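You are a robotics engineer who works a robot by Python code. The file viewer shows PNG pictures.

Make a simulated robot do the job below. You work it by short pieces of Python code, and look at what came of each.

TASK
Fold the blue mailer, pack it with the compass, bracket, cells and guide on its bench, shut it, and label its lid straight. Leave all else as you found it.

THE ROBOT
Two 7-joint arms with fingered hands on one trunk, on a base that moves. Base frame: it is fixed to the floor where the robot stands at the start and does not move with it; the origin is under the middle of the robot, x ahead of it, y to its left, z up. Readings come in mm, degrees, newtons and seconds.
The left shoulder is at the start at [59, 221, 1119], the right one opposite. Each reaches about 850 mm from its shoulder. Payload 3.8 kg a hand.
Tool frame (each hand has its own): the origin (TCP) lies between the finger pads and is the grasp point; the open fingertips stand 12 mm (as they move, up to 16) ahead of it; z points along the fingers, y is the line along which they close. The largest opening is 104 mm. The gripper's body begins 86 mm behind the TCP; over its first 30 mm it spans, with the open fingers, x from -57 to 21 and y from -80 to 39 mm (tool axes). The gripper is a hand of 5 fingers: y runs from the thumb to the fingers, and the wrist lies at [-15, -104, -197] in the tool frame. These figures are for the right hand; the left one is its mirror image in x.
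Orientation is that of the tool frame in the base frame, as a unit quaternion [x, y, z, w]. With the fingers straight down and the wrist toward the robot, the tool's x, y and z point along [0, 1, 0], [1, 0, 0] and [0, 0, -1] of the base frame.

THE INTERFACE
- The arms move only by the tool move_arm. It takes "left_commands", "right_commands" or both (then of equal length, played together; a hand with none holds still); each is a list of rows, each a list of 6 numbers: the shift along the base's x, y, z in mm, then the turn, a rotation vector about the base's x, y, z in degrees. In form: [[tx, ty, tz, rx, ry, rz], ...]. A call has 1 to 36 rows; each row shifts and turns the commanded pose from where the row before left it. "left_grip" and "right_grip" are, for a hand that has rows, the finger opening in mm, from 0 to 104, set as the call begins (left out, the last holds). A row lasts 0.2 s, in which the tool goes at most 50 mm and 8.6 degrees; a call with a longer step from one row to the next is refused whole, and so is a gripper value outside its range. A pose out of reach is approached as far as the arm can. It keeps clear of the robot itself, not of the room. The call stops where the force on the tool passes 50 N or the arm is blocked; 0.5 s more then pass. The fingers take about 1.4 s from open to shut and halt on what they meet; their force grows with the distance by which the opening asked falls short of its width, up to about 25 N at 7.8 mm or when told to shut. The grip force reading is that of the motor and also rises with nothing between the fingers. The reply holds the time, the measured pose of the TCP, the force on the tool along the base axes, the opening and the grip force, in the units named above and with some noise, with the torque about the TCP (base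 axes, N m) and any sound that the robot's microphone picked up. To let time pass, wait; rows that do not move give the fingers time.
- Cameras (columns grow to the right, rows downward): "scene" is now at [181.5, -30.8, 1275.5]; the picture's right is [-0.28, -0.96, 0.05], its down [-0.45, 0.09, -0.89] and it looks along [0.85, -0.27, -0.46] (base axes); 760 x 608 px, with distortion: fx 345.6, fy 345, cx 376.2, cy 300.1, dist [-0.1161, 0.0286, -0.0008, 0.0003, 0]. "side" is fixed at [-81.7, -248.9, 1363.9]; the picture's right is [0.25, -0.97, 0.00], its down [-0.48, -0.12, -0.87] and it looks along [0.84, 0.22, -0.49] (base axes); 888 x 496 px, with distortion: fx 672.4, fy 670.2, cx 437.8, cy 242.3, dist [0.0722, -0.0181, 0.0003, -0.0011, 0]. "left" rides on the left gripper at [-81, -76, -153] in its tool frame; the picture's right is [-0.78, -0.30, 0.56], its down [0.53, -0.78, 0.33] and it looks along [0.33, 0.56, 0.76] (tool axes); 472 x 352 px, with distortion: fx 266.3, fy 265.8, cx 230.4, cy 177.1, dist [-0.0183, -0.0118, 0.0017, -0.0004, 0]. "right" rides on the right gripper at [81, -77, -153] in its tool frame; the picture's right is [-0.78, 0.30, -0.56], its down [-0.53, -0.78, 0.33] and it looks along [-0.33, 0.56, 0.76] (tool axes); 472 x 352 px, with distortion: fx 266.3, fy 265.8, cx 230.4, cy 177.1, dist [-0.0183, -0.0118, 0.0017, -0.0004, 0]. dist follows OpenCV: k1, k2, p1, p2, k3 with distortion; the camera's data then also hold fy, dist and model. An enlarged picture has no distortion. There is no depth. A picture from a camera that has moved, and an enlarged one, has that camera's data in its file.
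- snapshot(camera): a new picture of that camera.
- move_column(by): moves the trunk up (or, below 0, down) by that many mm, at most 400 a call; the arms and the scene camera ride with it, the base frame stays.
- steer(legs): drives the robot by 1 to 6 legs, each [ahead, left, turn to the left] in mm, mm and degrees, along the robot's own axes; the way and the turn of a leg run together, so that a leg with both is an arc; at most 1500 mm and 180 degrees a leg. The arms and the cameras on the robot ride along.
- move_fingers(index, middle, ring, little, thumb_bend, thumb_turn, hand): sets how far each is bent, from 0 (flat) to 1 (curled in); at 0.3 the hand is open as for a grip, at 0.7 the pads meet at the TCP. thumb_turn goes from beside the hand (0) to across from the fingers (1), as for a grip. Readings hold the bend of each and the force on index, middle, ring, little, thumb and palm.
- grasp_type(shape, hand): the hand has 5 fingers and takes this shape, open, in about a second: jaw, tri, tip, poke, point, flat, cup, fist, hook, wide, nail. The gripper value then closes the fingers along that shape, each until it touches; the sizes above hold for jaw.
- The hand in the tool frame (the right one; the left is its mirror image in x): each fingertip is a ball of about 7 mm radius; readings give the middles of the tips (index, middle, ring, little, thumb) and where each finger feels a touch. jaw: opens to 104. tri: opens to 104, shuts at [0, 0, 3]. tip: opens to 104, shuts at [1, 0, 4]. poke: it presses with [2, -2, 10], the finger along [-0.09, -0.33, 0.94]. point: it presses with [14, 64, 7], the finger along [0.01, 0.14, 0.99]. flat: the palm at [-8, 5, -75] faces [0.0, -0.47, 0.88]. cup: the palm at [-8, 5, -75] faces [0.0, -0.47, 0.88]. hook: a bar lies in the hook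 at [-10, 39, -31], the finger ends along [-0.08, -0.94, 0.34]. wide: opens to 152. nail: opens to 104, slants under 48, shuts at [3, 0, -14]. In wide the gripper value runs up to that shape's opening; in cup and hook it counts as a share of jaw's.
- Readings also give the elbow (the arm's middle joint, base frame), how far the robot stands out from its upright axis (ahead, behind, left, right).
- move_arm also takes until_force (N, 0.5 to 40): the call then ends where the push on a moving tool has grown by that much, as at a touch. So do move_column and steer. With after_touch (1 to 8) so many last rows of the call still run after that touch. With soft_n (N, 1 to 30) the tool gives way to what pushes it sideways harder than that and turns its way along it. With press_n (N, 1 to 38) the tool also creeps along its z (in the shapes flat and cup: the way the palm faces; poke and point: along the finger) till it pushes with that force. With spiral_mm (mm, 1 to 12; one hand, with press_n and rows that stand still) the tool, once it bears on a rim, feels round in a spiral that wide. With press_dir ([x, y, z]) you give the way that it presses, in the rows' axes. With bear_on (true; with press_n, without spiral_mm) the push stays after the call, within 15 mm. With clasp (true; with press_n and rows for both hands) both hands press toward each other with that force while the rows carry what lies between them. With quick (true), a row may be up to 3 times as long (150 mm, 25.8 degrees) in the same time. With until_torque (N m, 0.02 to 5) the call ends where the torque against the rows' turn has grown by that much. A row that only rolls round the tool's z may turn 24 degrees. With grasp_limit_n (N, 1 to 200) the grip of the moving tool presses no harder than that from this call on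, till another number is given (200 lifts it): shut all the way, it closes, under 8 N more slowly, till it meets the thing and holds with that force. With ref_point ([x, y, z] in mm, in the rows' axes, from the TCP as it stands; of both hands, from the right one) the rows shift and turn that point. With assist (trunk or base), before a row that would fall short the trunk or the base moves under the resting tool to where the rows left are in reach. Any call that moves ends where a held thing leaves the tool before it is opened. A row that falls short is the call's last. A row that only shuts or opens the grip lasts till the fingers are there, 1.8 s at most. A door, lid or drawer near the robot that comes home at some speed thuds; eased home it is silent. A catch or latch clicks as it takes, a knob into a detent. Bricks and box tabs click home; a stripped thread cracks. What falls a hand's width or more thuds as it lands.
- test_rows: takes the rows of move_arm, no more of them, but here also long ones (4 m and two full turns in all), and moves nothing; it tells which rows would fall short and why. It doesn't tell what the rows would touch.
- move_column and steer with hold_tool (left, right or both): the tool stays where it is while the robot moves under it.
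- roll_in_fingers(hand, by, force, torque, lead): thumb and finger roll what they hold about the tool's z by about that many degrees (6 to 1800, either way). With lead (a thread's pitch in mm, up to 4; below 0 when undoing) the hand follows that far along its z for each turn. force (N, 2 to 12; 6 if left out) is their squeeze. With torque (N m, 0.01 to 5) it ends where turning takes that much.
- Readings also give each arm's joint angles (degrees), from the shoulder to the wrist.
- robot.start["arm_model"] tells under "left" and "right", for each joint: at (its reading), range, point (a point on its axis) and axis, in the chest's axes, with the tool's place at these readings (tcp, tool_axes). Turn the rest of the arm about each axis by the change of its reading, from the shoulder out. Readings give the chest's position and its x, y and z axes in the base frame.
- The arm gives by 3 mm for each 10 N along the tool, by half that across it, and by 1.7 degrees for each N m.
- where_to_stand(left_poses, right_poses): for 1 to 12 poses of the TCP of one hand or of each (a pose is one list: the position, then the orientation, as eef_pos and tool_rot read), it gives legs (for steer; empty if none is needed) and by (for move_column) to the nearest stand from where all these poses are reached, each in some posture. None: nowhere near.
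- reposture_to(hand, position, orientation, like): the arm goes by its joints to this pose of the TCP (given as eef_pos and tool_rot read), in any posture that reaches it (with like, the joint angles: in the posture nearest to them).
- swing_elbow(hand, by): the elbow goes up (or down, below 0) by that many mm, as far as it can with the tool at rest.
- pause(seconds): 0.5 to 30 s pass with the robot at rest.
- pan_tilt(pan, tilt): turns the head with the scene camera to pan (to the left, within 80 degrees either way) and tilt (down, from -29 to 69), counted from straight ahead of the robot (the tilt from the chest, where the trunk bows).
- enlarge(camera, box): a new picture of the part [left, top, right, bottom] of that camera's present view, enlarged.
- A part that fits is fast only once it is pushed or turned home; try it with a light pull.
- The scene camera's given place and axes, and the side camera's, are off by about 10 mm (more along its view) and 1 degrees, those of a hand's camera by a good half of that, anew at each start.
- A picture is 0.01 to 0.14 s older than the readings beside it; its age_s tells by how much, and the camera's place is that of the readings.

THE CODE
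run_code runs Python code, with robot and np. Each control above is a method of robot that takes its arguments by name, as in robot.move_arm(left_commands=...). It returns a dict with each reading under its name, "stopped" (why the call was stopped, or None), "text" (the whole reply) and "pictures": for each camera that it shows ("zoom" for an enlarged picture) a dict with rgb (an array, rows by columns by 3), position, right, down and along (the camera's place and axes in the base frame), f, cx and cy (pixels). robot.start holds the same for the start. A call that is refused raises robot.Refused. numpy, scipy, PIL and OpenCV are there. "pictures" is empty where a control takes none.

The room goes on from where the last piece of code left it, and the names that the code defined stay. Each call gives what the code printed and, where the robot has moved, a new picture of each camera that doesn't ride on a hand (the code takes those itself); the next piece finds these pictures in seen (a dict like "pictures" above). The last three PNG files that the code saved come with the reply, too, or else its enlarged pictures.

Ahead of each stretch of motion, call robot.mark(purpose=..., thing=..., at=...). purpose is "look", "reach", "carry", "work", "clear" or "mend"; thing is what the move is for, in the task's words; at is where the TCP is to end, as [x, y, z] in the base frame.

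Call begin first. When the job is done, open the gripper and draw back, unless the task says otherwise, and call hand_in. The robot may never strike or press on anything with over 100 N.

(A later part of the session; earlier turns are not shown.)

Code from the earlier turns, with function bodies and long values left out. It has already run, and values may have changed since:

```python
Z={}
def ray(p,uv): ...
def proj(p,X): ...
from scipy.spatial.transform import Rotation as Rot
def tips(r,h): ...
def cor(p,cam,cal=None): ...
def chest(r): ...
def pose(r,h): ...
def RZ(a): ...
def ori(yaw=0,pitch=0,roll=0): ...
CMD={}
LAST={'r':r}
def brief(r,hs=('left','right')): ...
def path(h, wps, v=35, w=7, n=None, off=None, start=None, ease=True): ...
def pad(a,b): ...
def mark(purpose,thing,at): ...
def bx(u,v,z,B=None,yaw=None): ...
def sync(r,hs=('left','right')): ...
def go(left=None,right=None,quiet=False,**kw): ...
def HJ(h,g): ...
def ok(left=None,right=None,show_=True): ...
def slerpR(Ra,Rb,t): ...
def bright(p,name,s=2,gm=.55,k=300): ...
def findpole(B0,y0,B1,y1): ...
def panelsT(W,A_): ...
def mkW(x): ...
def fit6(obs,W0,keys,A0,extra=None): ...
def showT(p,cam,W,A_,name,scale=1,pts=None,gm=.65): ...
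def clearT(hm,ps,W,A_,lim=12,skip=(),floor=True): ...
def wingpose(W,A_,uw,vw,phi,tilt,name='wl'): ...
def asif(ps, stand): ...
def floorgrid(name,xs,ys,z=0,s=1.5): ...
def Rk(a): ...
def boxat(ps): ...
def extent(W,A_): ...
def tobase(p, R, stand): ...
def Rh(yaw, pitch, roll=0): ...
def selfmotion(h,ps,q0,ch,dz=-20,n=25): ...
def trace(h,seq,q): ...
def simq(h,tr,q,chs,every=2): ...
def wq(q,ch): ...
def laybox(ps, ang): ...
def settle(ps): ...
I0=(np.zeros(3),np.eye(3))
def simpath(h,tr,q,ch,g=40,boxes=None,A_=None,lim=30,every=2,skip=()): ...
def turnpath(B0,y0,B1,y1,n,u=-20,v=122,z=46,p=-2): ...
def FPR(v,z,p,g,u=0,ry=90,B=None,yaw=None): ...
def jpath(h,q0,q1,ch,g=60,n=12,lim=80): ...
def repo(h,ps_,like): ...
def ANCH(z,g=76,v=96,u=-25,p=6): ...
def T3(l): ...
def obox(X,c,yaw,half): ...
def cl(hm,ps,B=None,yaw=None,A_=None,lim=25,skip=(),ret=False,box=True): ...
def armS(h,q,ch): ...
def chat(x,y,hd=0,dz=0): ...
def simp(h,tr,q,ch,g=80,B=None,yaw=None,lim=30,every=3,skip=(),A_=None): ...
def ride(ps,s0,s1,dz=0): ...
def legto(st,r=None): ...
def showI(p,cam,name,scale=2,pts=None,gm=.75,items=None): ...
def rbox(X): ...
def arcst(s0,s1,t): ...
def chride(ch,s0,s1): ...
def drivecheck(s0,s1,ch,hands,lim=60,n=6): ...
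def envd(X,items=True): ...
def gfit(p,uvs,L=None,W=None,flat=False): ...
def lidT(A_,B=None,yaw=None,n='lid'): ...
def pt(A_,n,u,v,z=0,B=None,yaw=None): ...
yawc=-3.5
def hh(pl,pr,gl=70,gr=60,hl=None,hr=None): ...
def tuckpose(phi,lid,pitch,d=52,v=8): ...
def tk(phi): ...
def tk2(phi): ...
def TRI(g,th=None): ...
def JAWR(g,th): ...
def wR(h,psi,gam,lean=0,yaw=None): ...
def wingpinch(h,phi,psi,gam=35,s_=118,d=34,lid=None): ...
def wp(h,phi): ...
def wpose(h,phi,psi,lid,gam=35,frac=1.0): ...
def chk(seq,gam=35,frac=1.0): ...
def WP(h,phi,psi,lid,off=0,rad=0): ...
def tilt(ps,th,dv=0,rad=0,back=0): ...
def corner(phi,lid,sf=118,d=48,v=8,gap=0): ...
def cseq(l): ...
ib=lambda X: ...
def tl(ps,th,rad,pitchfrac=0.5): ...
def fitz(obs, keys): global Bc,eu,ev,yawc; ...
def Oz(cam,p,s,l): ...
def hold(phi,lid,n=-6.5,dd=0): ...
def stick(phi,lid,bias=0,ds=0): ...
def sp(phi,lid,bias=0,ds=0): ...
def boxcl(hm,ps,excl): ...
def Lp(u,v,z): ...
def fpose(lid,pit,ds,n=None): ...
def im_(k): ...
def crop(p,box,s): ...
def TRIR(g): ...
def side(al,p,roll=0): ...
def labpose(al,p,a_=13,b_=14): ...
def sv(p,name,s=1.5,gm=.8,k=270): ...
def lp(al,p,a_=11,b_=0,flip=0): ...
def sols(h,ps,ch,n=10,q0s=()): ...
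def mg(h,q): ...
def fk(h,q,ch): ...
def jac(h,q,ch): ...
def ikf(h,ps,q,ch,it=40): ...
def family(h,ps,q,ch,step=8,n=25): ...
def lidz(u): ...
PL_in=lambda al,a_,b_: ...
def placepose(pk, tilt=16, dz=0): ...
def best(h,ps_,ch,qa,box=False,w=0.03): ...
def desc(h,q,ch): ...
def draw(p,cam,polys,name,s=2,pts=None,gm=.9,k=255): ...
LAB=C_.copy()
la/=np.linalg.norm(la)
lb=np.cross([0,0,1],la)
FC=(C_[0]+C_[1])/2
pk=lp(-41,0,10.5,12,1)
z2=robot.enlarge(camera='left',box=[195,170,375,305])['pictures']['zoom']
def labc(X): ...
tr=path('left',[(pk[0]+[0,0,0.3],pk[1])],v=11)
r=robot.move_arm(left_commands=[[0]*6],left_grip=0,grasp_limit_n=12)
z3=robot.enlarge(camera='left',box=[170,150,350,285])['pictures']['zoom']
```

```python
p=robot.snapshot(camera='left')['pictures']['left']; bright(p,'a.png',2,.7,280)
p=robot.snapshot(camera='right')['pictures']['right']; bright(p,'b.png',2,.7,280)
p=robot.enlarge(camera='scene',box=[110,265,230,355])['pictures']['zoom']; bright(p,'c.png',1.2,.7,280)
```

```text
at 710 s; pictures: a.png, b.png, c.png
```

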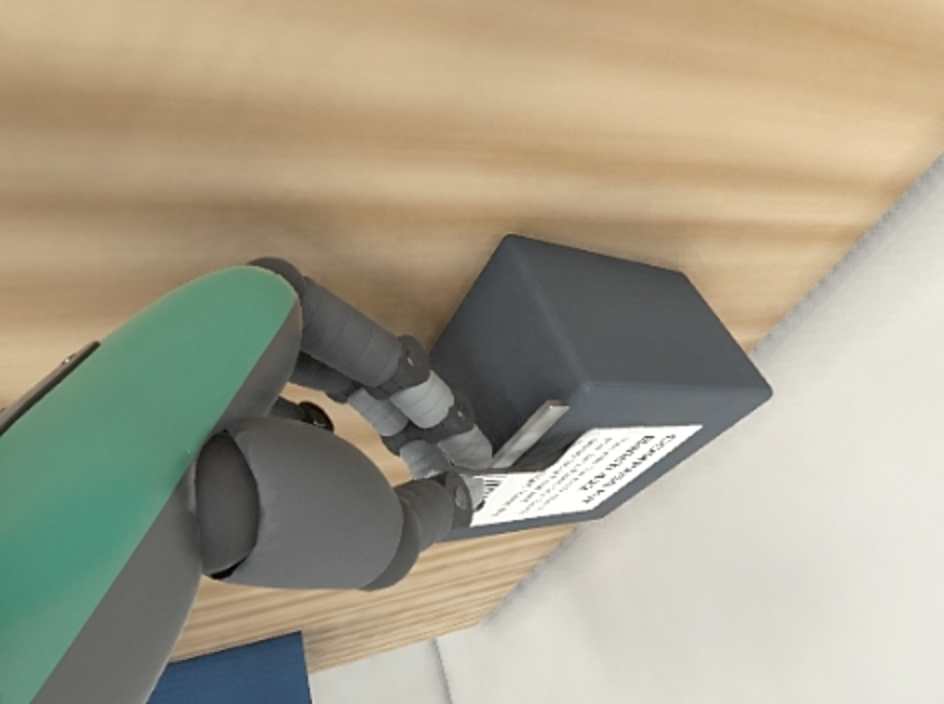

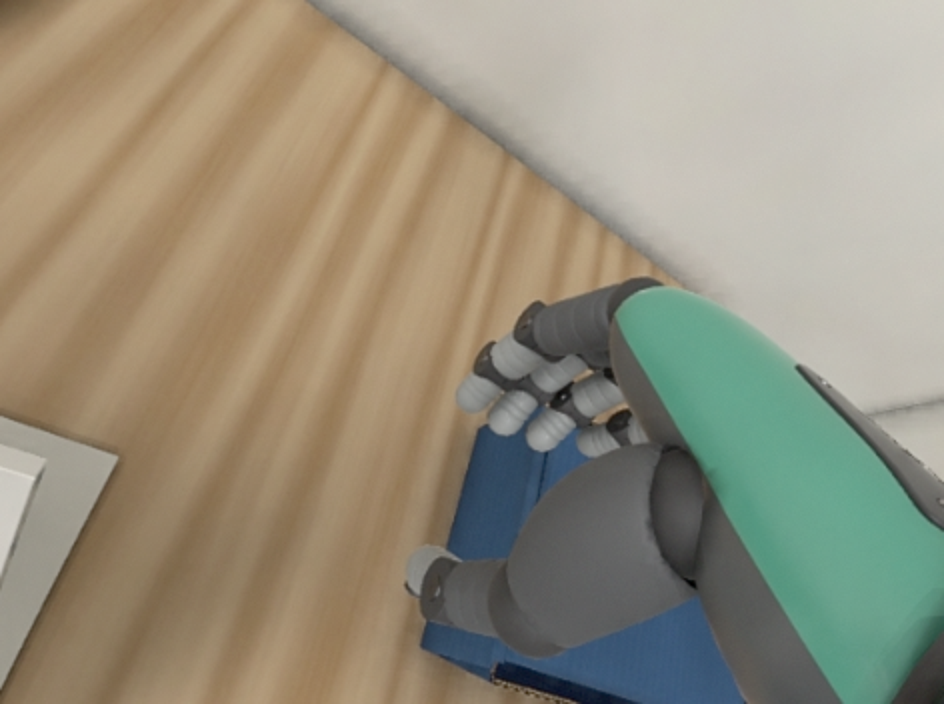

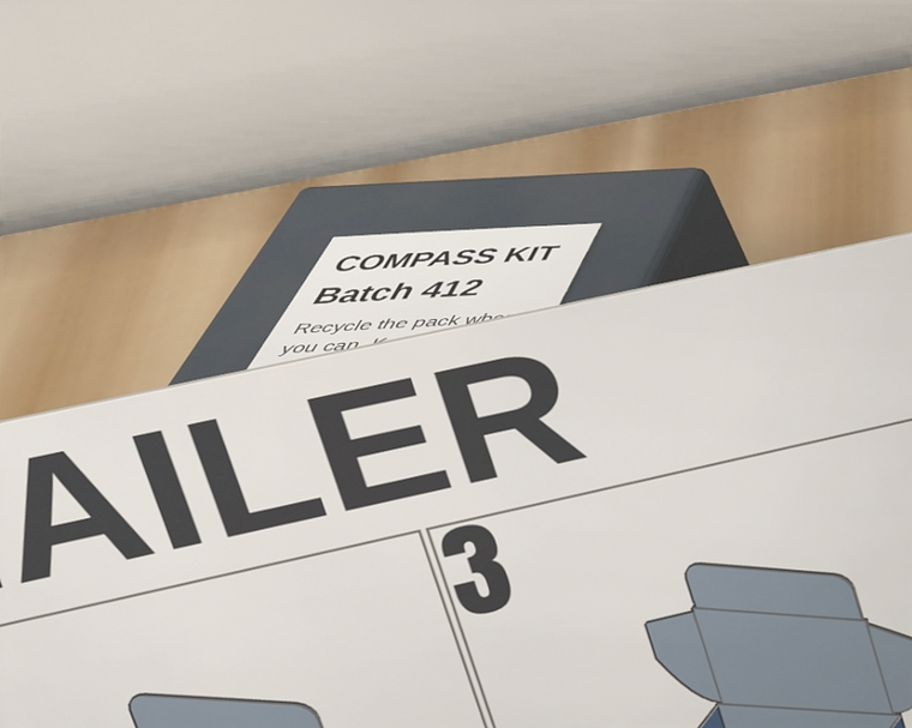

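```python
r=LAST['r']; ch=chest(r); qL=np.array(r['left_joint angles']); p0,Rk=CMD['left']
def rl(a): return Rot.from_rotvec(np.radians(a)*lb).as_matrix()
up=np.array([0,0,1.])
wp=[(p0+1*la+10*up,rl(4)@Rk),(p0+6*la+28*up,rl(12)@Rk)]
wp2=wp+[(p0+16*la+52*up,rl(20)@Rk),(p0+22*la+85*up,rl(21)@Rk),(p0+25*la+170*up,rl(21)@Rk)]
simp('left',path('left',wp2,v=12,w=4),qL,ch,TRI(0),lim=45,every=2,skip=('label',))
mark('carry','label',[634,-186,978])
tr=path('left',wp,v=5,w=2.5)
if ok(left=tr):
    r=go(left=tr,until_force=5); print(r['left_fingertips'],r.get('left_touch'))
    z3=robot.enlarge(camera='left',box=[170,110,410,290])['pictures']['zoom']; Z['lp5z']=z3; draw(z3,'left',[LAB],'a.png',2.2,gm=.7,k=280)
```

```text
0 [801. 451. 940.] [ 67.  68. -91.  84. -56.  19. -49.] 0 elb [ 366.  670. 1191.] board:wrist28 table:middleP36 disp:indexD8 | board:wrist41
   2 [804. 450. 956.] [ 76.  67. -95.  84. -65.  28. -35.] 0 elb [ 375.  667. 1208.] board:wrist20 disp:indexD13 | board:wrist34
   4 [812. 448. 975.] [ 82.  65. -96.  80. -68.  40. -27.] 0 elb [ 390.  658. 1220.] board:wrist26 disp:indexD26 | board:wrist40
   6 [819. 447. 997.] [ 86.  62. -96.  78. -68.  48. -25.] 0 elb [ 400.  651. 1229.] disp:middleM44 | board:fore57
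   8 [ 822.  446. 1020.] [ 89.  62. -96.  77. -68.  51. -23.] 0 elb [ 401.  650. 1236.]  | 
   10 [ 824.  445. 1043.] [ 91.  62. -95.  78. -69.  54. -22.] 0 elb [ 401.  651. 1243.]  | 
   12 [ 824.  445. 1066.] [ 93.  63. -94.  78. -69.  56. -20.] 0 elb [ 400.  651. 1250.]  | 
   14 [ 825.  445. 1090.] [ 96.  63. -94.  78. -69.  59. -19.] 0 elb [ 400.  651. 1257.]  | 
   16 [ 825.  445. 1105.] [ 97.  63. -93.  78. -69.  61. -19.] 0 elb [ 400.  651. 1261.]  | 
8 rows: every row is in reach
t 712.1 stopped: None
  left [804.8, 450.9, 962.9] F [-0.2, 0.5, 0.9] M [0.0, -0.01, 0.01] gap 0.1 gf 8.6 ff [2.3, 4.4, 0.0, 0.0, 6.9, 0.0] elb [ 382.  666. 1214.]
  right [655.7, 51.0, 1046.3] F [0.2, -0.1, -0.1] M [0.01, -0.01, -0.02] gap 49.5 gf 0.1 ff [0.0, 0.0, 0.1, 0.0, 0.0, 0.1] elb [ 359. -200. 1176.]
  extra {'left_touch': [[-5.6, 0.9, 5.1], [6.9, -0.7, 1.4], None, None, [0.5, -0.3, 2.6]], "left joints allow a turn about the tool's z of": [20.0, -90.0]}
[[-8.1, 4.9, 3.5], [9.3, 3.3, 2.8], [24.9, -5.7, -65.9], [36.8, -5.0, -71.1], [0.1, -5.1, 2.3]] [[-5.6, 0.9, 5.1], [6.9, -0.7, 1.4], None, None, [0.5, -0.3, 2.6]]
at 712 s; pictures: scene, side, a.png
```

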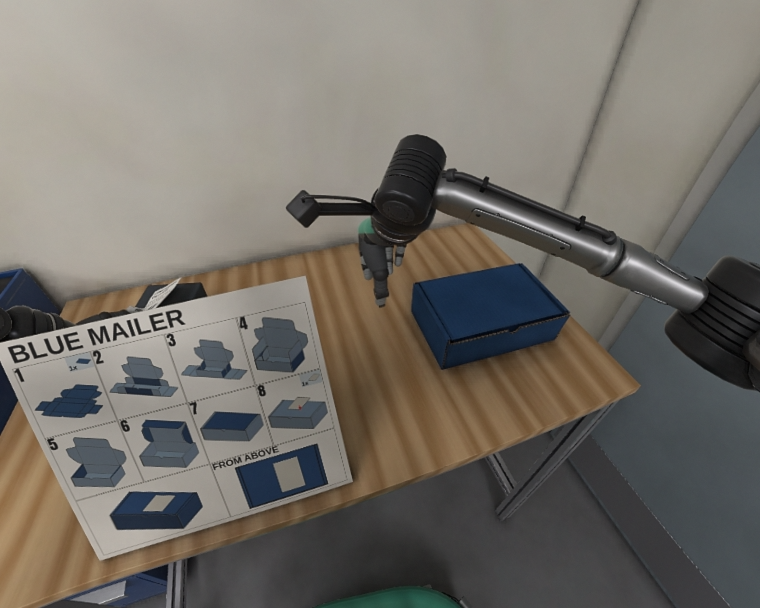

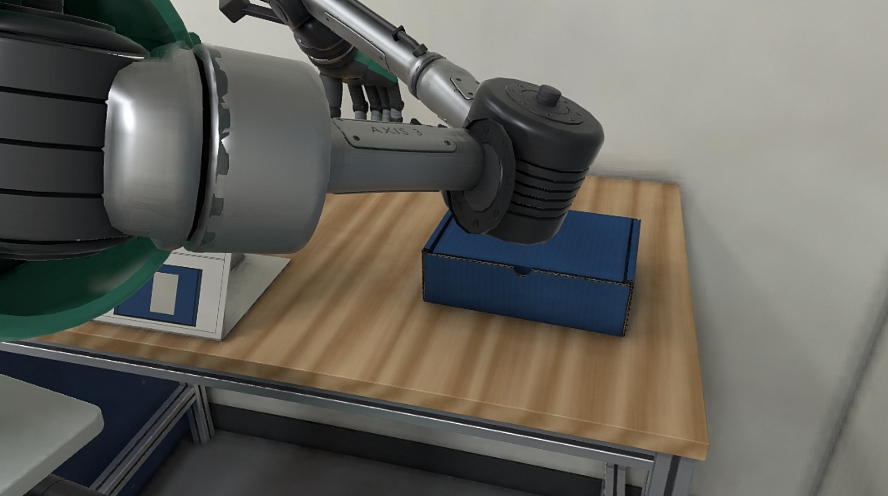

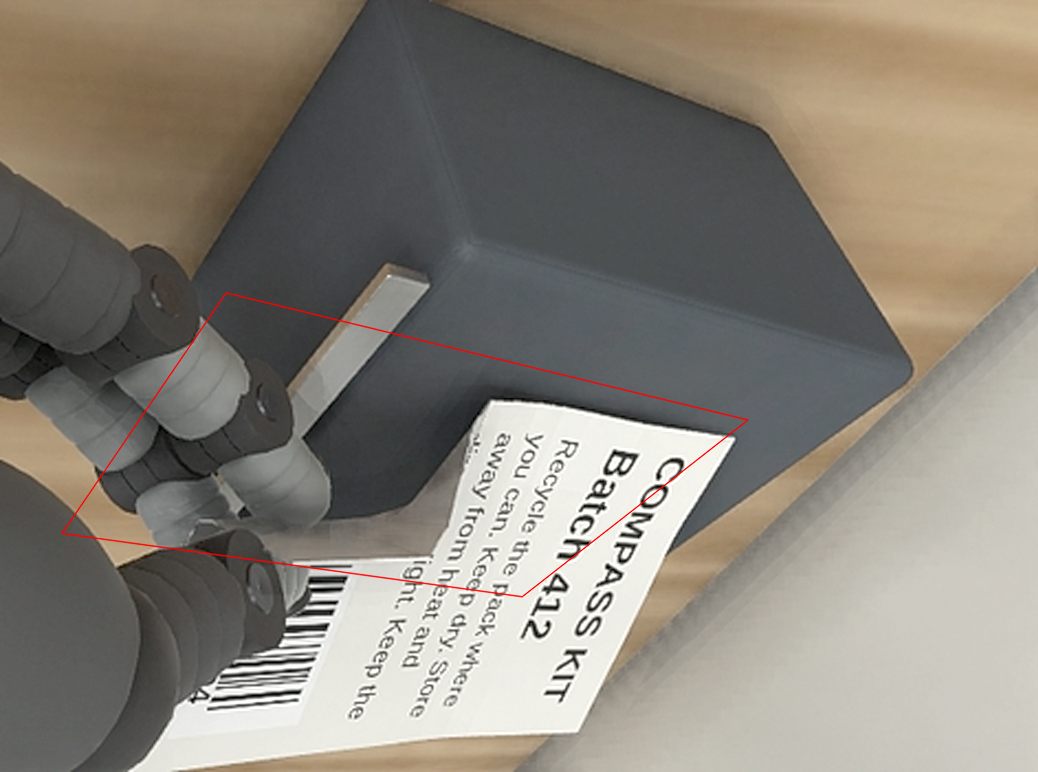

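```python
p=robot.snapshot(camera='left')['pictures']['left']; Z['lp5']=p; bright(p,'a.png',2,.7,280)
p=robot.enlarge(camera='scene',box=[110,255,230,345])['pictures']['zoom']; Z['lp5s']=p; draw(p,'scene',[LAB],'c.png',1.3,gm=.7,k=280)
```

```text
at 712 s; pictures: a.png, c.png
```

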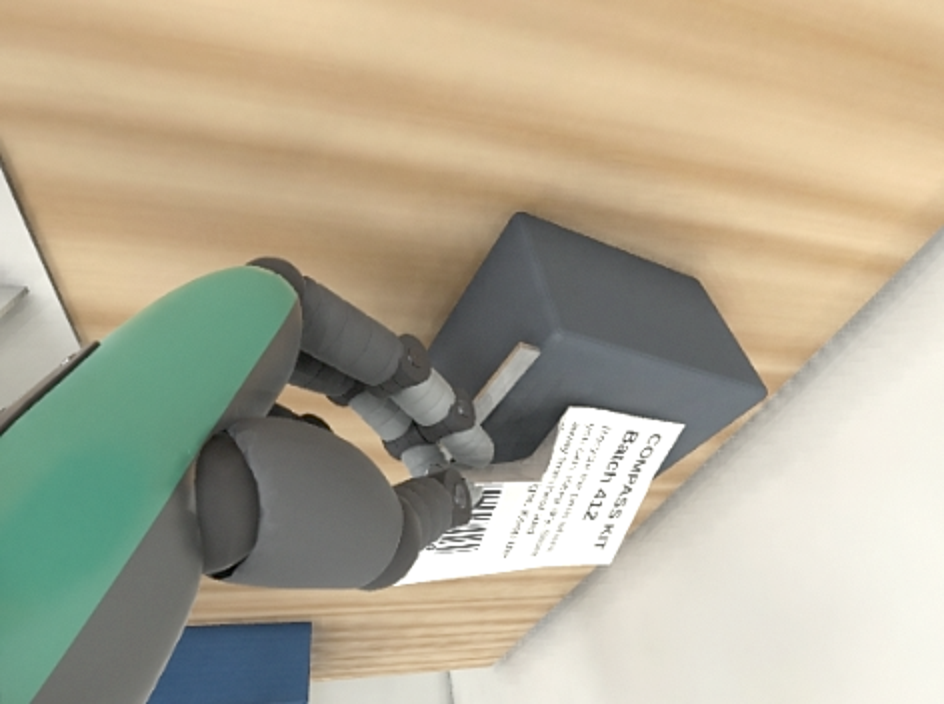

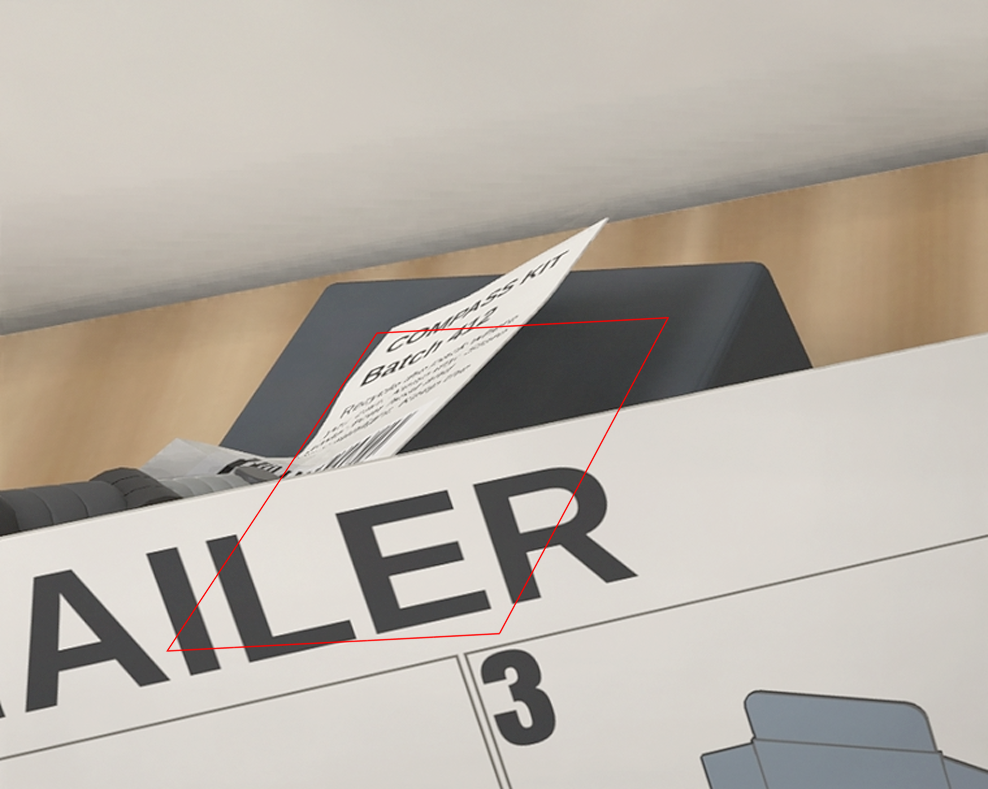

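```python
tr=path('left',[(p0+14*la+52*up,rl(18)@Rk)],v=7,w=2.5)
if ok(left=tr):
    r=go(left=tr,until_force=4,quiet=True); print(r['left_eef_pos'],r['left_ft_force'],r['stopped'])
    p=robot.snapshot(camera='left')['pictures']['left']; Z['lp6']=p; draw(p,'left',[LAB],'a.png',2,gm=.8,k=260)
    p=robot.enlarge(camera='scene',box=[110,255,230,345])['pictures']['zoom']; Z['lp6s']=p; draw(p,'scene',[LAB],'c.png',1.3,gm=.7,k=280)
```

```text
6 rows: every row is in reach
[813.1, 448.4, 985.5] [-0.1, 0.1, -0.2] None
at 714 s; pictures: scene, side, a.png, c.png
```

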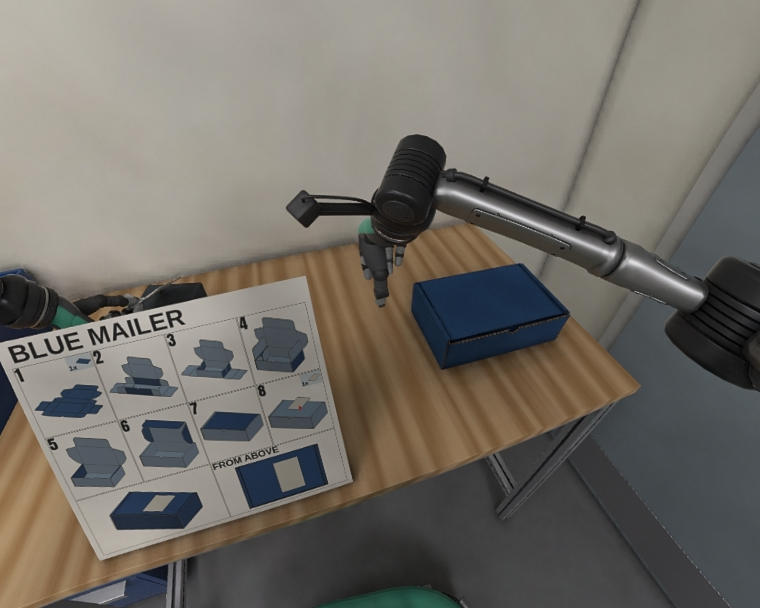

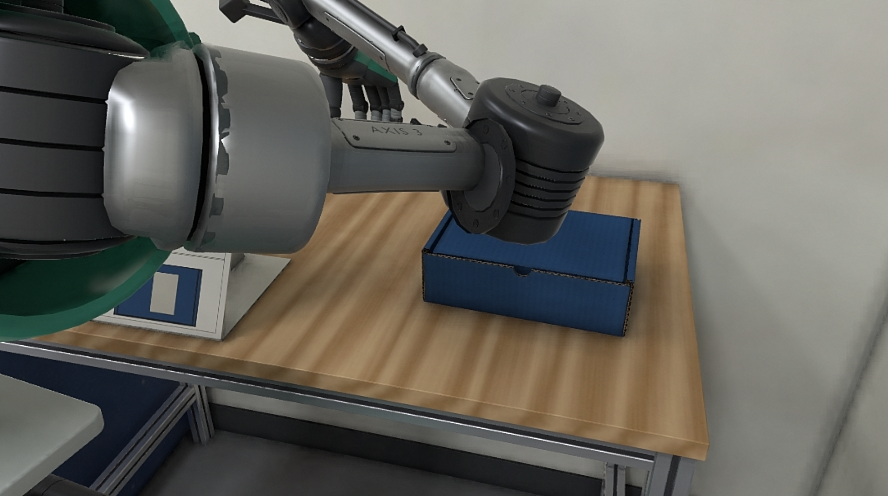

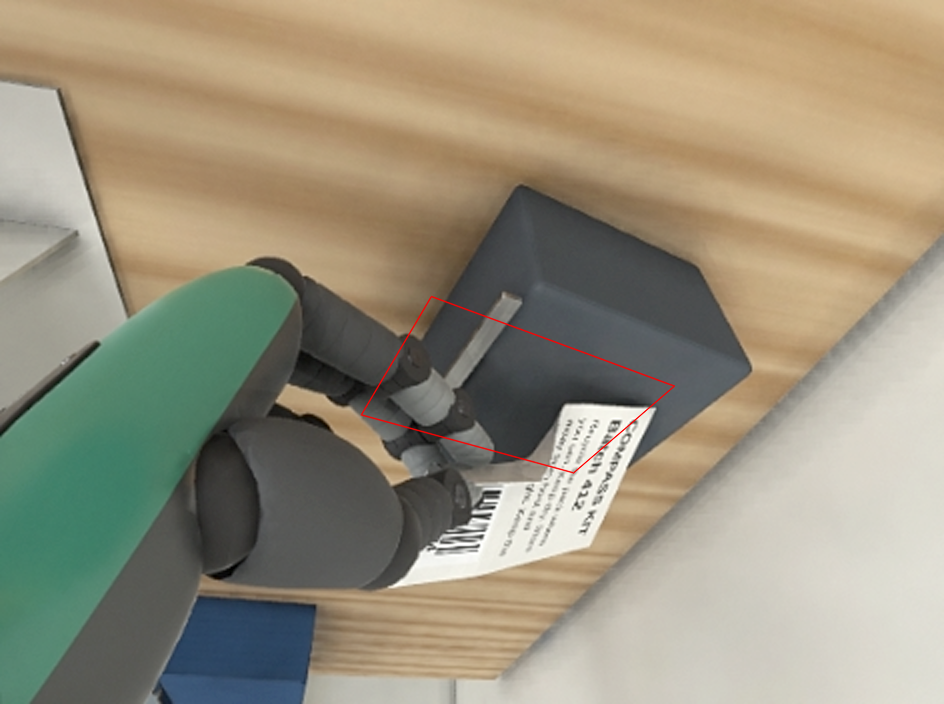

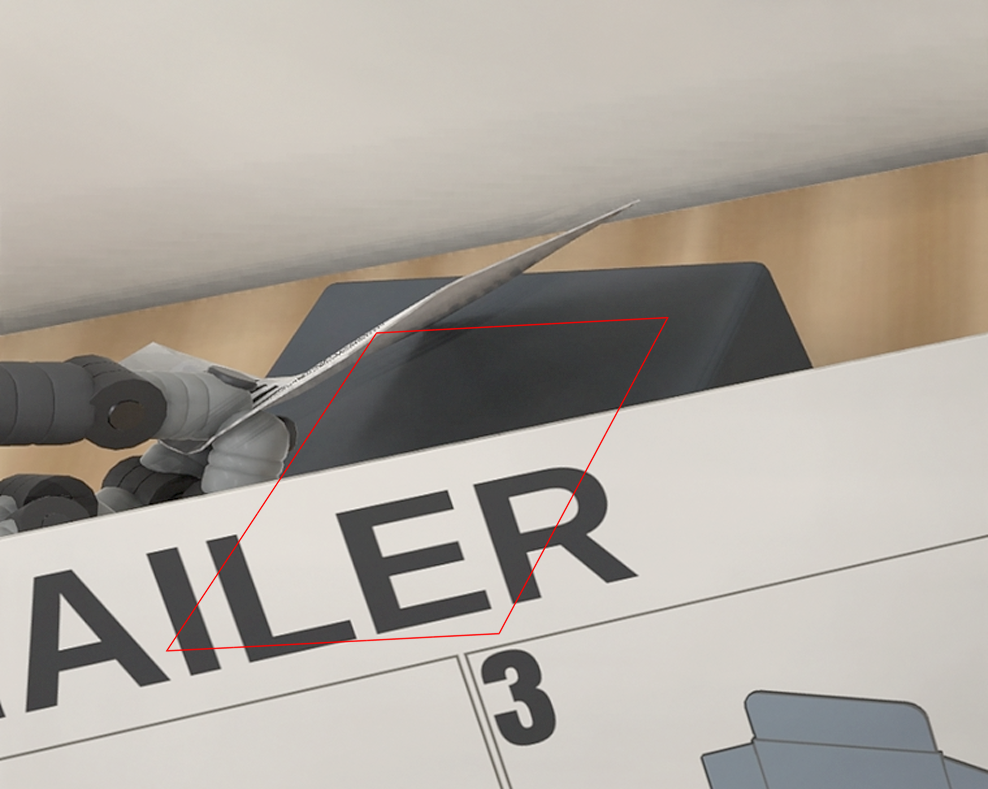

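```python
def tri2(obs):
    A_=np.zeros((3,3)); b=np.zeros(3); L=[]
    for p,cam,uv,s in obs:
        q=cor(p,cam); v=ray(q,(np.array(uv,float)+.5)/s-.5)[0]; o=np.array(q['position']); M=np.eye(3)-np.outer(v,v); A_+=M; b+=M@o; L.append((M,o))
    X=np.linalg.solve(A_,b); return X,[round(np.linalg.norm(M@(X-o)),1) for M,o in L]
for nm,o in (('BL5',[(Z['lp5z'],'left',(736,437),2.2),(Z['lp5s'],'scene',(385,331),1.3)]),('BR5',[(Z['lp5z'],'left',(579,732),2.2),(Z['lp5s'],'scene',(608,219),1.3)]),
             ('BR6',[(Z['lp6'],'left',(589,546),2),(Z['lp6s'],'scene',(639,201),1.3)]),('BL6',[(Z['lp6'],'left',(657,406),2),(Z['lp6s'],'scene',(380,328),1.3)])):
    X,e=tri2(o); print(nm,X.round(1),labc(X),e)
print(labc(tips(LAST['r'],'left')[[0,1,4]]))
```

```text
BL5 [908.9 446.6 936.3] [[114.4  34.8   1.8]] [np.float64(0.4), np.float64(0.4)]
BR5 [894.9 378.4 968.2] [[117.8 -34.8  33.7]] [np.float64(0.4), np.float64(0.4)]
BR6 [896.1 369.8 971.3] [[121.2 -42.8  36.8]] [np.float64(0.6), np.float64(0.6)]
BL6 [902.7 444.4 942.2] [[108.9  31.1   7.7]] [np.float64(0.6), np.float64(0.6)]
[[26.1 18.3 44.3]
 [18.6  3.1 48.4]
 [24.6 11.5 55.2]]
at 714 s; pictures: none, as the robot has not moved
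```

```python
r=LAST['r']; ch=chest(r); qL=np.array(r['left_joint angles'])
def ra(a): return Rot.from_rotvec(np.radians(a)*la).as_matrix()
Rc=ra(22)@rl(18)@Rk
tr=path('left',[(p0+18*la+95*up,ra(5)@rl(18)@Rk),(p0+5*la-25*lb+175*up,Rc)],v=18,w=4)
simp('left',tr,qL,ch,TRI(0),lim=60,every=2,skip=('label',))
if ok(left=tr):
    r=go(left=tr); print(r['left_joint angles'])
    p=robot.snapshot(camera='left')['pictures']['left']; Z['lp7']=p; bright(p,'a.png',2,.9,255)
    c=proj(cor(robot.snapshot(camera='scene')['pictures']['scene'],'scene'),pose(r,'left')[0]+50*la); print(c)
    p=robot.enlarge(camera='scene',box=[int(c[0]-64),int(c[1]-50),int(c[0]+64),int(c[1]+52)])['pictures']['zoom']; Z['lp7s']=p; bright(p,'c.png',1.3,.7,280)
```

```text
0 [816. 448. 995.] [ 87.  64. -99.  80. -68.  44. -25.] 0 elb [ 394.  657. 1231.] board:wrist36 disp:middleM43 | board:wrist48
   2 [ 818.  447. 1026.] [  92.   64. -100.   83.  -74.   47.  -19.] 0 elb [ 393.  658. 1244.] board:wrist51 | board:wrist58
   4 [ 816.  443. 1060.] [  98.   65. -100.   87.  -82.   52.  -12.] 0 elb [ 391.  659. 1258.]  | board:wrist74
   6 [ 807.  433. 1091.] [ 103.   65. -101.   93.  -91.   58.   -5.] 0 elb [ 391.  659. 1272.]  | 
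   8 [ 800.  426. 1110.] [ 106.   64. -102.   96.  -96.   62.   -1.] 0 elb [ 392.  657. 1280.]  | 
9 rows: every row is in reach
t 716.1 stopped: None
  left [797.5, 426.6, 1110.8] F [0.0, -0.3, 0.7] M [-0.03, 0.0, 0.03] gap 0.1 gf 8.5 ff [2.3, 4.1, 0.1, 0.0, 6.4, 0.0] elb [ 390.  658. 1281.]
  right [655.9, 51.0, 1046.2] F [-0.3, -0.2, 0.5] M [-0.04, -0.01, 0.01] gap 49.5 gf 0.1 ff [0.1, 0.0, 0.0, 0.1, 0.0, 0.0] elb [ 360. -198. 1170.]
  extra {'left_touch': [[-5.5, 0.8, 4.2], [6.9, -1.8, 1.9], None, None, [1.0, -0.3, 2.1]], "left joints allow a turn about the tool's z of": [70.0, -250.0]}
[109.2, 64.4, -104.6, 97.0, -94.8, 61.5, -0.8]
[123.4 226.1]
at 716 s; pictures: scene, side, a.png, c.png
```

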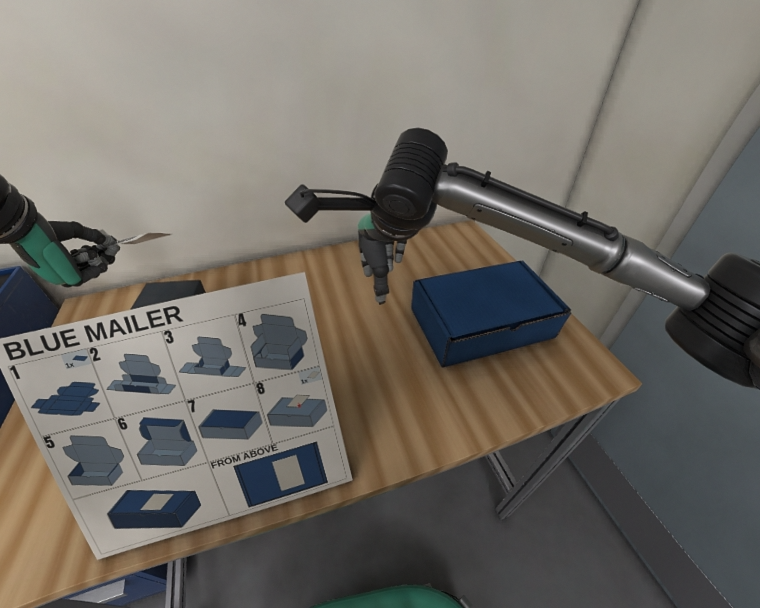

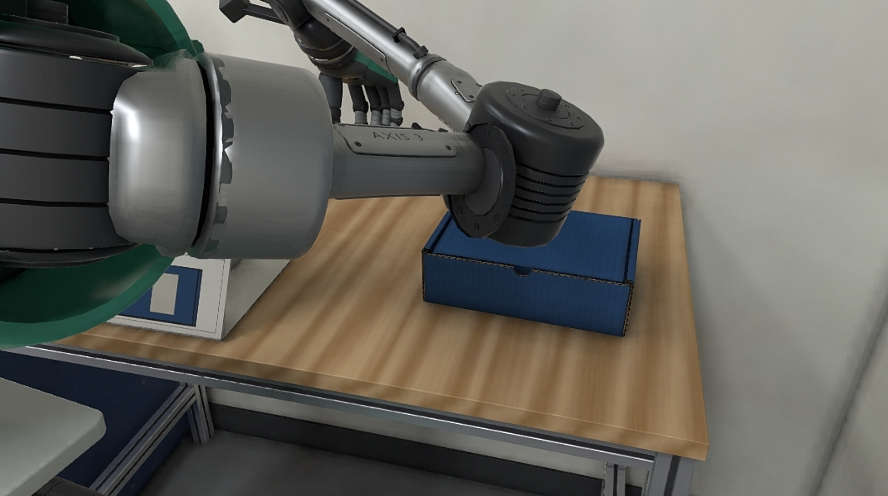

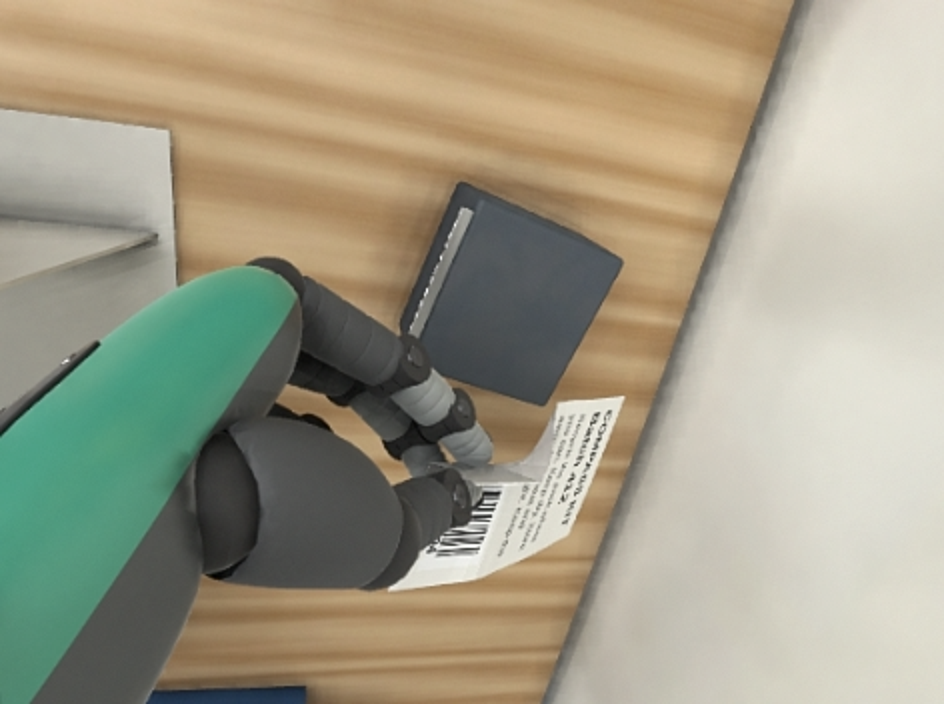

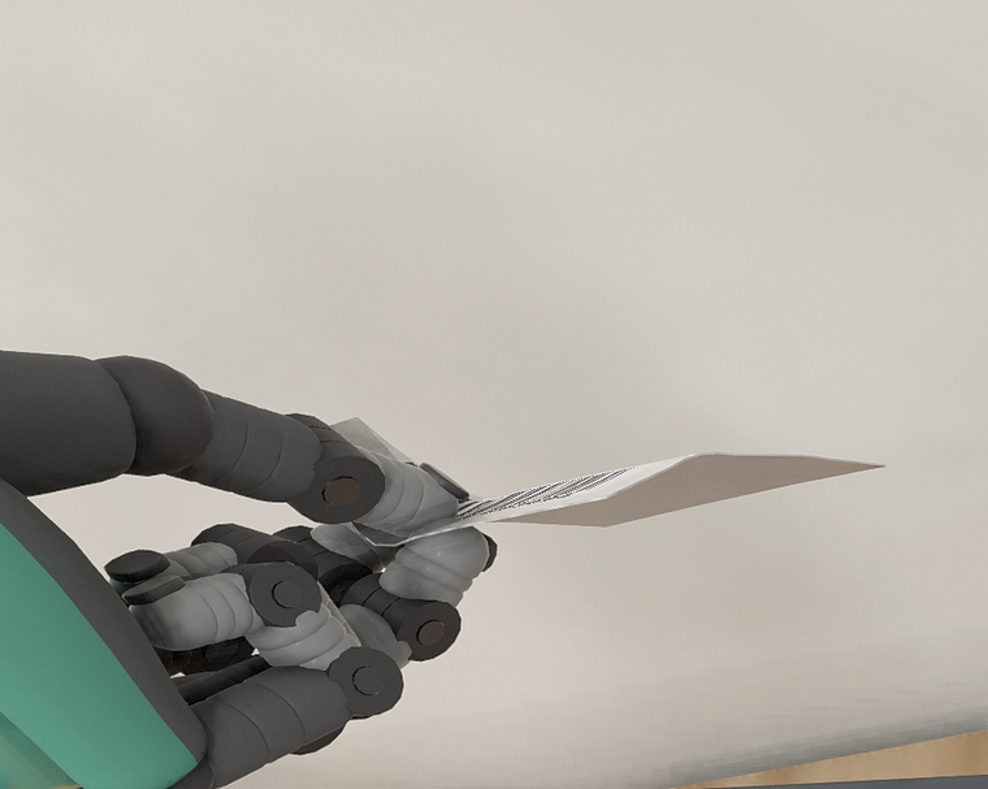

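```python
zl=robot.enlarge(camera='left',box=[175,180,335,300])['pictures']['zoom']; Z['lp7z']=zl; bright(zl,'a.png',2.4,1.0,250)
r=LAST['r']; PLs=pose(r,'left')
res={}
for nm,a,b in (('BL',(625,396),(607,526)),('BR',(569,534),(885,466)),('MR',(481,577),(697,455)),('FR',(388,590),(610,497)),('FL',(537,480),(358,418))):
    X,e=tri2([(Z['lp7'],'left',a,2),(Z['lp7s'],'scene',b,1.3)]); res[nm]=X; d=X-PLs[0]; print(nm,X.round(1),np.round([d@la,d@lb,d[2]],1),e)
print(np.linalg.norm(res['BL']-res['BR']),np.linalg.norm(res['MR']-res['BR']),np.linalg.norm(res['MR']-res['FR']))
```

```text
BL [ 889.2  428.  1054.2] [ 88.4  24.2 -56.6] [np.float64(1.1), np.float64(1.1)]
BR [ 875.9  354.7 1066.3] [ 93.8 -50.1 -44.5] [np.float64(1.3), np.float64(1.3)]
MR [ 816.5  372.7 1107.1] [ 31.8 -47.5  -3.7] [np.float64(1.8), np.float64(1.8)]
FR [ 779.   379.  1118.2] [ -6.  -50.7   7.4] [np.float64(1.0), np.float64(1.0)]
FL [ 819.5  433.  1124.9] [19.7 11.7 14.1] [np.float64(0.8), np.float64(0.8)]
75.5182834512905 74.28202098583945 39.59756843088412
at 716 s; pictures: a.png
```

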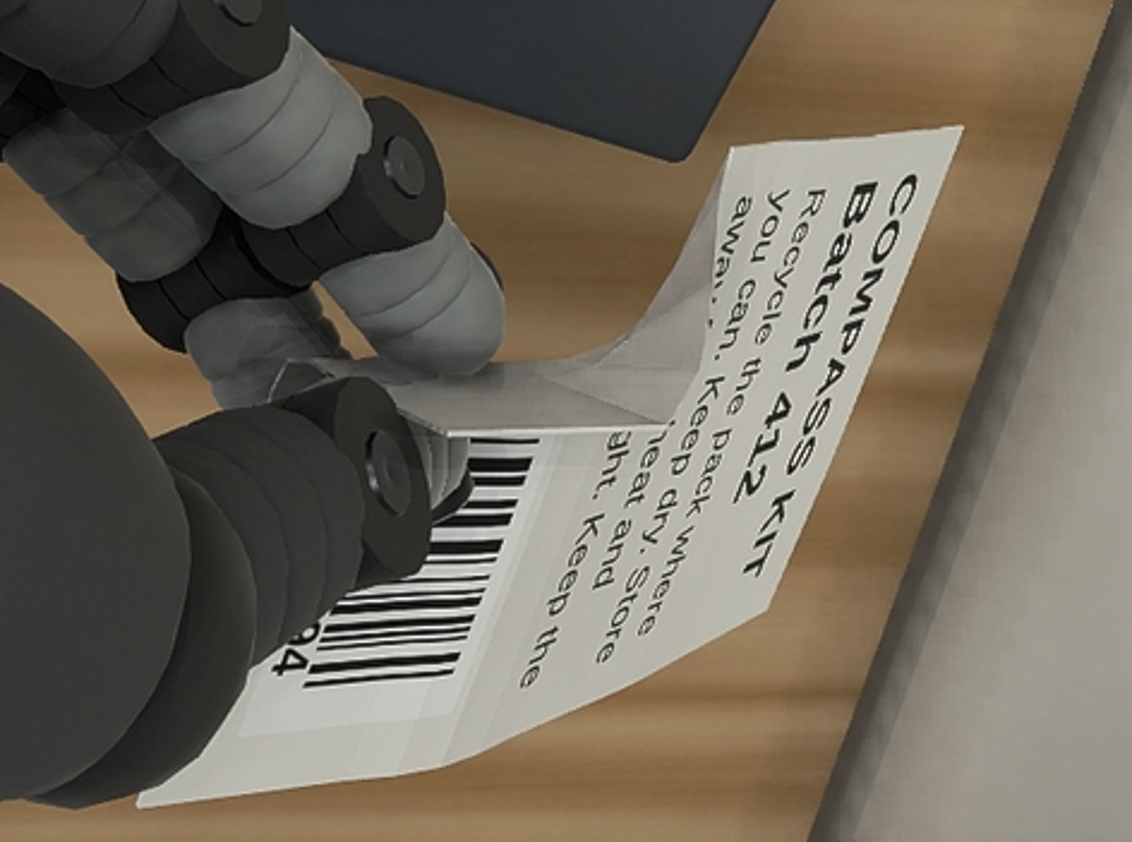

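```python
r=LAST['r']; s1=tuple(r['robot x, y, heading']); ch1=chest(r); qL=np.array(r['left_joint angles']); qR=np.array(r['right_joint angles']); pL=pose(r,'left'); pR=pose(r,'right')
def align(a,b):
    a=a/np.linalg.norm(a); b=b/np.linalg.norm(b); c=np.cross(a,b); s=np.linalg.norm(c)
    return Rot.from_rotvec(c/max(s,1e-9)*np.arctan2(s,a@b)).as_matrix()
def placefrom(ps,BL,BR,h=0,dyaw=0):
    evv=RZ(yawc)@[0,1.,0]; M=align(RZ(dyaw)@(BL-BR),evv)@RZ(dyaw); mid=(BL+BR)/2
    return (bx(58,-21,lidz(58)+h)+M@(ps[0]-mid),M@ps[1])
pl=placefrom(pL,res['BL'],res['BR'],0,12); print(pl[0].round(),ib(pl[0]),'z',pl[1][:,2].round(2),'y',pl[1][:,1].round(2),'wrist',ib(pl[0]+pl[1]@[15,-104,-197]),'cam',ib(pl[0]+pl[1]@[-81,-76,-153]))
for dz in(0,15,25): print(dz,cl(TRI(0),(pl[0]-[dz/3,0,dz],pl[1]),lim=50))
low=(pl[0]-[6,0,20],pl[1])
for yw in(60,75,90):
    for u in(48,20,0,-15):
        pr=(bx(u,-21,lidz(u)+9),ori(yawc+yw)); print(yw,u,hh(low,pr,hl=TRI(0),hr=HJ('right',40)),end=' | ')
    print()
pr=(bx(48,-21,lidz(48)+9),ori(yawc+90))
for st in((130,-125,0),(130,-125,8),(150,-100,0),(150,-100,8),(170,-75,0),(170,-75,-8)):
    ch=ride(ch1,s1,st); print(st,round(np.hypot(458-st[0],-360-st[1])),'L',desc('left',best('left',pl,ch,np.array([90,30,-90,95,-130,70,40.]),True),ch),'R',desc('right',best('right',pr,ch,qR+[0,0,0,-30,0,30,-60],True),ch))
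```

```text
[ 644. -191.  992.] [-32.2  -9.8 128.9] z [ 0.8 -0.3 -0.5] y [-0.2  0.5 -0.8] wrist [-174.9  -15.3  300.6] cam [-99.3  62.9 290.1]
0 front:middleP29 lid:middleM30 tuck:middleP31
15 front:middleP13 lid:middleM15 tuck:middleP16
25 front:middleP2 lid:middleM5 tuck:middleM6
60 48 (26, np.str_('wrist'), np.str_('cam')) | 60 20 (4, np.str_('wrist'), np.str_('cam')) | 60 0 (-11, np.str_('wrist'), np.str_('cam')) | 60 -15 (-20, np.str_('wrist'), np.str_('cam')) | 
75 48 (50, np.str_('wrist'), np.str_('cam')) | 75 20 (31, np.str_('wrist'), np.str_('cam')) | 75 0 (19, np.str_('wrist'), np.str_('cam')) | 75 -15 (9, np.str_('indexD'), np.str_('indexM')) | 
90 48 (61, np.str_('indexD'), np.str_('indexM')) | 90 20 (33, np.str_('indexD'), np.str_('indexM')) | 90 0 (15, np.str_('indexD'), np.str_('indexM')) | 90 -15 (2, np.str_('indexD'), np.str_('indexM')) | 
(130, -125, 0) 403 L [  85.   12.  -95.   96. -129.   85.   50.] elb [ 442.  130. 1203.] r460  R [ 73.  20. -65.  48.  98. -75. -69.] elb [ 425. -420. 1159.] r590 
(130, -125, 8) 403 L [  85.    2.  -96.   89. -128.   82.   46.] elb [ 411.  123. 1202.] r484  R [ 71.  37. -69.  63. 104. -70. -63.] elb [ 441. -457. 1163.] r560 
(150, -100, 0) 403 L [  85.    8.  -95.   96. -129.   87.   53.] elb [ 463.  134. 1201.] r461  R [ 70.  28. -65.  59.  99. -74. -66.] elb [ 429. -432. 1152.] r569 
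(150, -100, 8) 403 L [  80.   -1.  -92.   89. -133.   87.   46.] elb [ 428.  130. 1181.] r485  R [ 69.  44. -69.  71. 105. -69. -62.] elb [ 444. -463. 1162.] r539 
(170, -75, 0) 405 L [  84.    3.  -95.   94. -129.   89.   56.] elb [ 483.  136. 1199.] r465  R [ 68.  35. -65.  67. 100. -74. -65.] elb [ 432. -438. 1150.] r550 
(170, -75, -8) 405 L [  89.   12.  -99.  101. -126.   89.   63.] elb [ 516.  133. 1219.] r441 board:elbow70 R [ 72.  20. -66.  54.  99. -76. -70.] elb [ 421. -406. 1155.] r580
at 716 s; pictures: none, as the robot has not moved
```

```python
stB=(140,-112,4); 
def drv(s0,s1,ch,hands,lim=70,n=6):
    for t in np.linspace(0,1,n+1):
        s=arcst(s0,s1,t); c=ride(ch,s0,s); o=[]
        for h,(ps_,q,hm) in hands.items():
            p=ride(ps_,s0,s); o.append(f"{h[0]} {p[0].round()} {cl(hm,p,lim=lim,skip=('label',))} {cl(armS(h,q,c),I0,lim=lim)}")
        print(' ',np.round(s),'leg',round(np.hypot(458-s[0],-360-s[1])),' | '.join(o))
drv(s1,stB,ch1,{'left':(pL,qL,TRI(0)),'right':(pR,qR,HJ('right',50))})
chB=ride(ch1,s1,stB); pLB=ride(pL,s1,stB); pRB=ride(pR,s1,stB)
hov=(pl[0]+[0,0,16],pl[1]); hovR=(bx(52,-50,lidz(50)+75),ori(yawc+88))
trL=path('left',[([722,60,1112],slerpR(pLB[1],pl[1],.5)),([665,-140,1070],pl[1]),hov],v=32,w=5,start=pLB)
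trR=path('right',[hovR],v=20,w=7,start=pRB)
simp('left',trL,qL,chB,TRI(0),lim=60,every=2,skip=('label',)); simp('right',trR,qR,chB,50,lim=60,every=3)
a,b=pad(trL,trR); print([hh(x,y,hl=TRI(0),hr=HJ('right',50))[0] for x,y in zip(a,b)])
```

```text
[155. 213.  -8.] leg 648 l [ 798.  427. 1111.] board:palm66  | r [ 656.   51. 1046.] board:cam64 
  [148. 159.  -6.] leg 605 l [ 783.  395. 1111.] board:palm50  | r [ 654.   15. 1046.]  
  [143. 105.  -4.] leg 562 l [ 769.  363. 1111.] board:palm35  | r [ 653.  -22. 1046.]  
  [139.  51.  -2.] leg 520 l [ 756.  330. 1111.] board:palm22  | r [ 654.  -58. 1046.]  
  [138.  -3.   0.] leg 479 l [ 744.  297. 1111.] board:palm10  | r [ 656.  -95. 1046.]  
  [138. -58.   2.] leg 440 l [ 734.  263. 1111.] board:palm-1  | r [ 659. -131. 1046.]  
  [ 140. -112.    4.] leg 403 l [ 725.  229. 1111.] board:palm-11  | r [ 663. -167. 1046.]  
   0 [ 725.  216. 1111.] [ 109.   63. -105.   98.  -96.   62.    2.] 0 elb [ 283.  370. 1283.] board:palm-11 | 
   2 [ 724.  161. 1112.] [ 110.   57. -105.  101.  -99.   64.   10.] 0 elb [ 306.  355. 1291.] board:palm-13 | 
   4 [ 723.  101. 1112.] [ 110.   50. -105.  103. -102.   66.   19.] 0 elb [ 336.  331. 1301.] board:palm11 | 
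   6 [ 721.   41. 1112.] [ 110.   41. -105.  102. -104.   68.   26.] 0 elb [ 365.  299. 1310.] board:palm54 | 
   8 [ 709.  -18. 1105.] [ 110.   32. -104.  102. -106.   71.   34.] 0 elb [ 390.  263. 1315.]  | 
   10 [ 690.  -73. 1094.] [ 109.   24. -104.  101. -107.   73.   41.] 0 elb [ 410.  223. 1317.]  | 
   12 [ 670. -127. 1076.] [ 108.   15. -105.   99. -108.   75.   47.] 0 elb [ 426.  179. 1313.]  | 
   14 [ 653. -171. 1040.] [ 104.    7. -106.   96. -111.   75.   53.] 0 elb [ 436.  139. 1296.]  | 
   16 [ 644. -191. 1008.] [ 101.    2. -108.   93. -114.   74.   56.] 0 elb [ 439.  117. 1279.] front:middleP44 lid:middleM46 tuck:middleP47 | 
   0 [ 666. -170. 1045.] [ 72.  40. -65. 108.  48. -86.  57.] 0 elb [ 421. -479. 1170.]  | 
   3 [ 680. -185. 1038.] [ 70.  45. -63. 104.  58. -73.  33.] 0 elb [ 406. -500. 1170.]  | 
   6 [ 695. -201. 1030.] [ 69.  46. -61.  96.  73. -67.   3.] 0 elb [ 401. -506. 1168.]  | 
   9 [ 710. -217. 1023.] [ 68.  43. -58.  84.  87. -69. -28.] 0 elb [ 409. -493. 1163.]  | 
   12 [ 725. -232. 1016.] [ 70.  37. -56.  68.  96. -79. -55.] 0 elb [ 428. -465. 1165.]  | 
   13 [ 727. -234. 1014.] [ 71.  35. -56.  65.  97. -81. -59.] 0 elb [ 431. -459. 1167.] lid:middleD60 | 
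[244, 232, 219, 206, 194, 183, 172, 162, 140, 117, 97, 80, 66, 56, 54, 58, 61]
at 716 s; pictures: none, as the robot has not moved
```

```python
Rmid=slerpR(pL[1],RZ(-12)@pl[1],.7)
for tgt in([800,280,1150],[790,250,1160]):
    mid=(np.array(tgt,float),Rmid); tr=path('left',[([803,390,1140],slerpR(pL[1],Rmid,.25)),mid],v=28,w=5)
    q=simp('left',tr,qL,ch1,TRI(0),lim=70,every=3,skip=('label',)); print(hh(mid,pR,hl=TRI(0),hr=HJ('right',50)))
    drv(s1,stB,ch1,{'left':(mid,q,TRI(0))})
```

```text
0 [ 801.  419. 1118.] [ 110.   63. -104.   96.  -94.   63.   -0.] 0 elb [ 396.  654. 1285.]  | 
   3 [ 803.  359. 1145.] [ 112.   54. -103.   95.  -96.   66.    6.] 0 elb [ 423.  623. 1303.]  | 
   6 [ 801.  291. 1150.] [ 112.   43. -103.   93.  -98.   69.   12.] 0 elb [ 452.  579. 1317.]  | 
   7 [ 800.  280. 1150.] [ 113.   42. -103.   92.  -98.   69.   13.] 0 elb [ 456.  572. 1319.]  | 
(121, np.str_('wrist'), np.str_('cam'))
  [155. 213.  -8.] leg 648 l [ 800.  280. 1150.]  
  [148. 159.  -6.] leg 605 l [ 790.  248. 1150.] board:palm65 
  [143. 105.  -4.] leg 562 l [ 781.  217. 1150.] board:littleP55 
  [139.  51.  -2.] leg 520 l [ 774.  184. 1150.] board:littleP47 
  [138.  -3.   0.] leg 479 l [ 767.  152. 1150.] board:littleP41 
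  [138. -58.   2.] leg 440 l [ 762.  119. 1150.] board:littleP41 
  [ 140. -112.    4.] leg 403 l [ 757.   87. 1150.] board:middleP57 
   0 [ 801.  418. 1118.] [ 110.   62. -104.   96.  -94.   63.   -0.] 0 elb [ 396.  653. 1286.]  | 
   3 [ 802.  356. 1149.] [ 112.   54. -103.   95.  -96.   67.    6.] 0 elb [ 424.  621. 1305.]  | 
   6 [ 795.  282. 1159.] [ 113.   43. -103.   93.  -97.   70.   14.] 0 elb [ 452.  576. 1321.]  | 
   8 [ 790.  250. 1160.] [ 113.   38. -103.   92.  -98.   71.   17.] 0 elb [ 463.  554. 1326.] board:littleP70 | 
(101, np.str_('wrist'), np.str_('cam'))
  [155. 213.  -8.] leg 648 l [ 790.  250. 1160.] board:littleP70 
  [148. 159.  -6.] leg 605 l [ 781.  218. 1160.] board:littleP61 
  [143. 105.  -4.] leg 562 l [ 773.  186. 1160.] board:littleP53 
  [139.  51.  -2.] leg 520 l [ 767.  154. 1160.] board:littleP46 
  [138.  -3.   0.] leg 479 l [ 761.  121. 1160.] board:littleP45 
  [138. -58.   2.] leg 440 l [ 757.   88. 1160.] board:ringP60 
  [ 140. -112.    4.] leg 403 l [ 754.   55. 1160.]
at 716 s; pictures: none, as the robot has not moved
```

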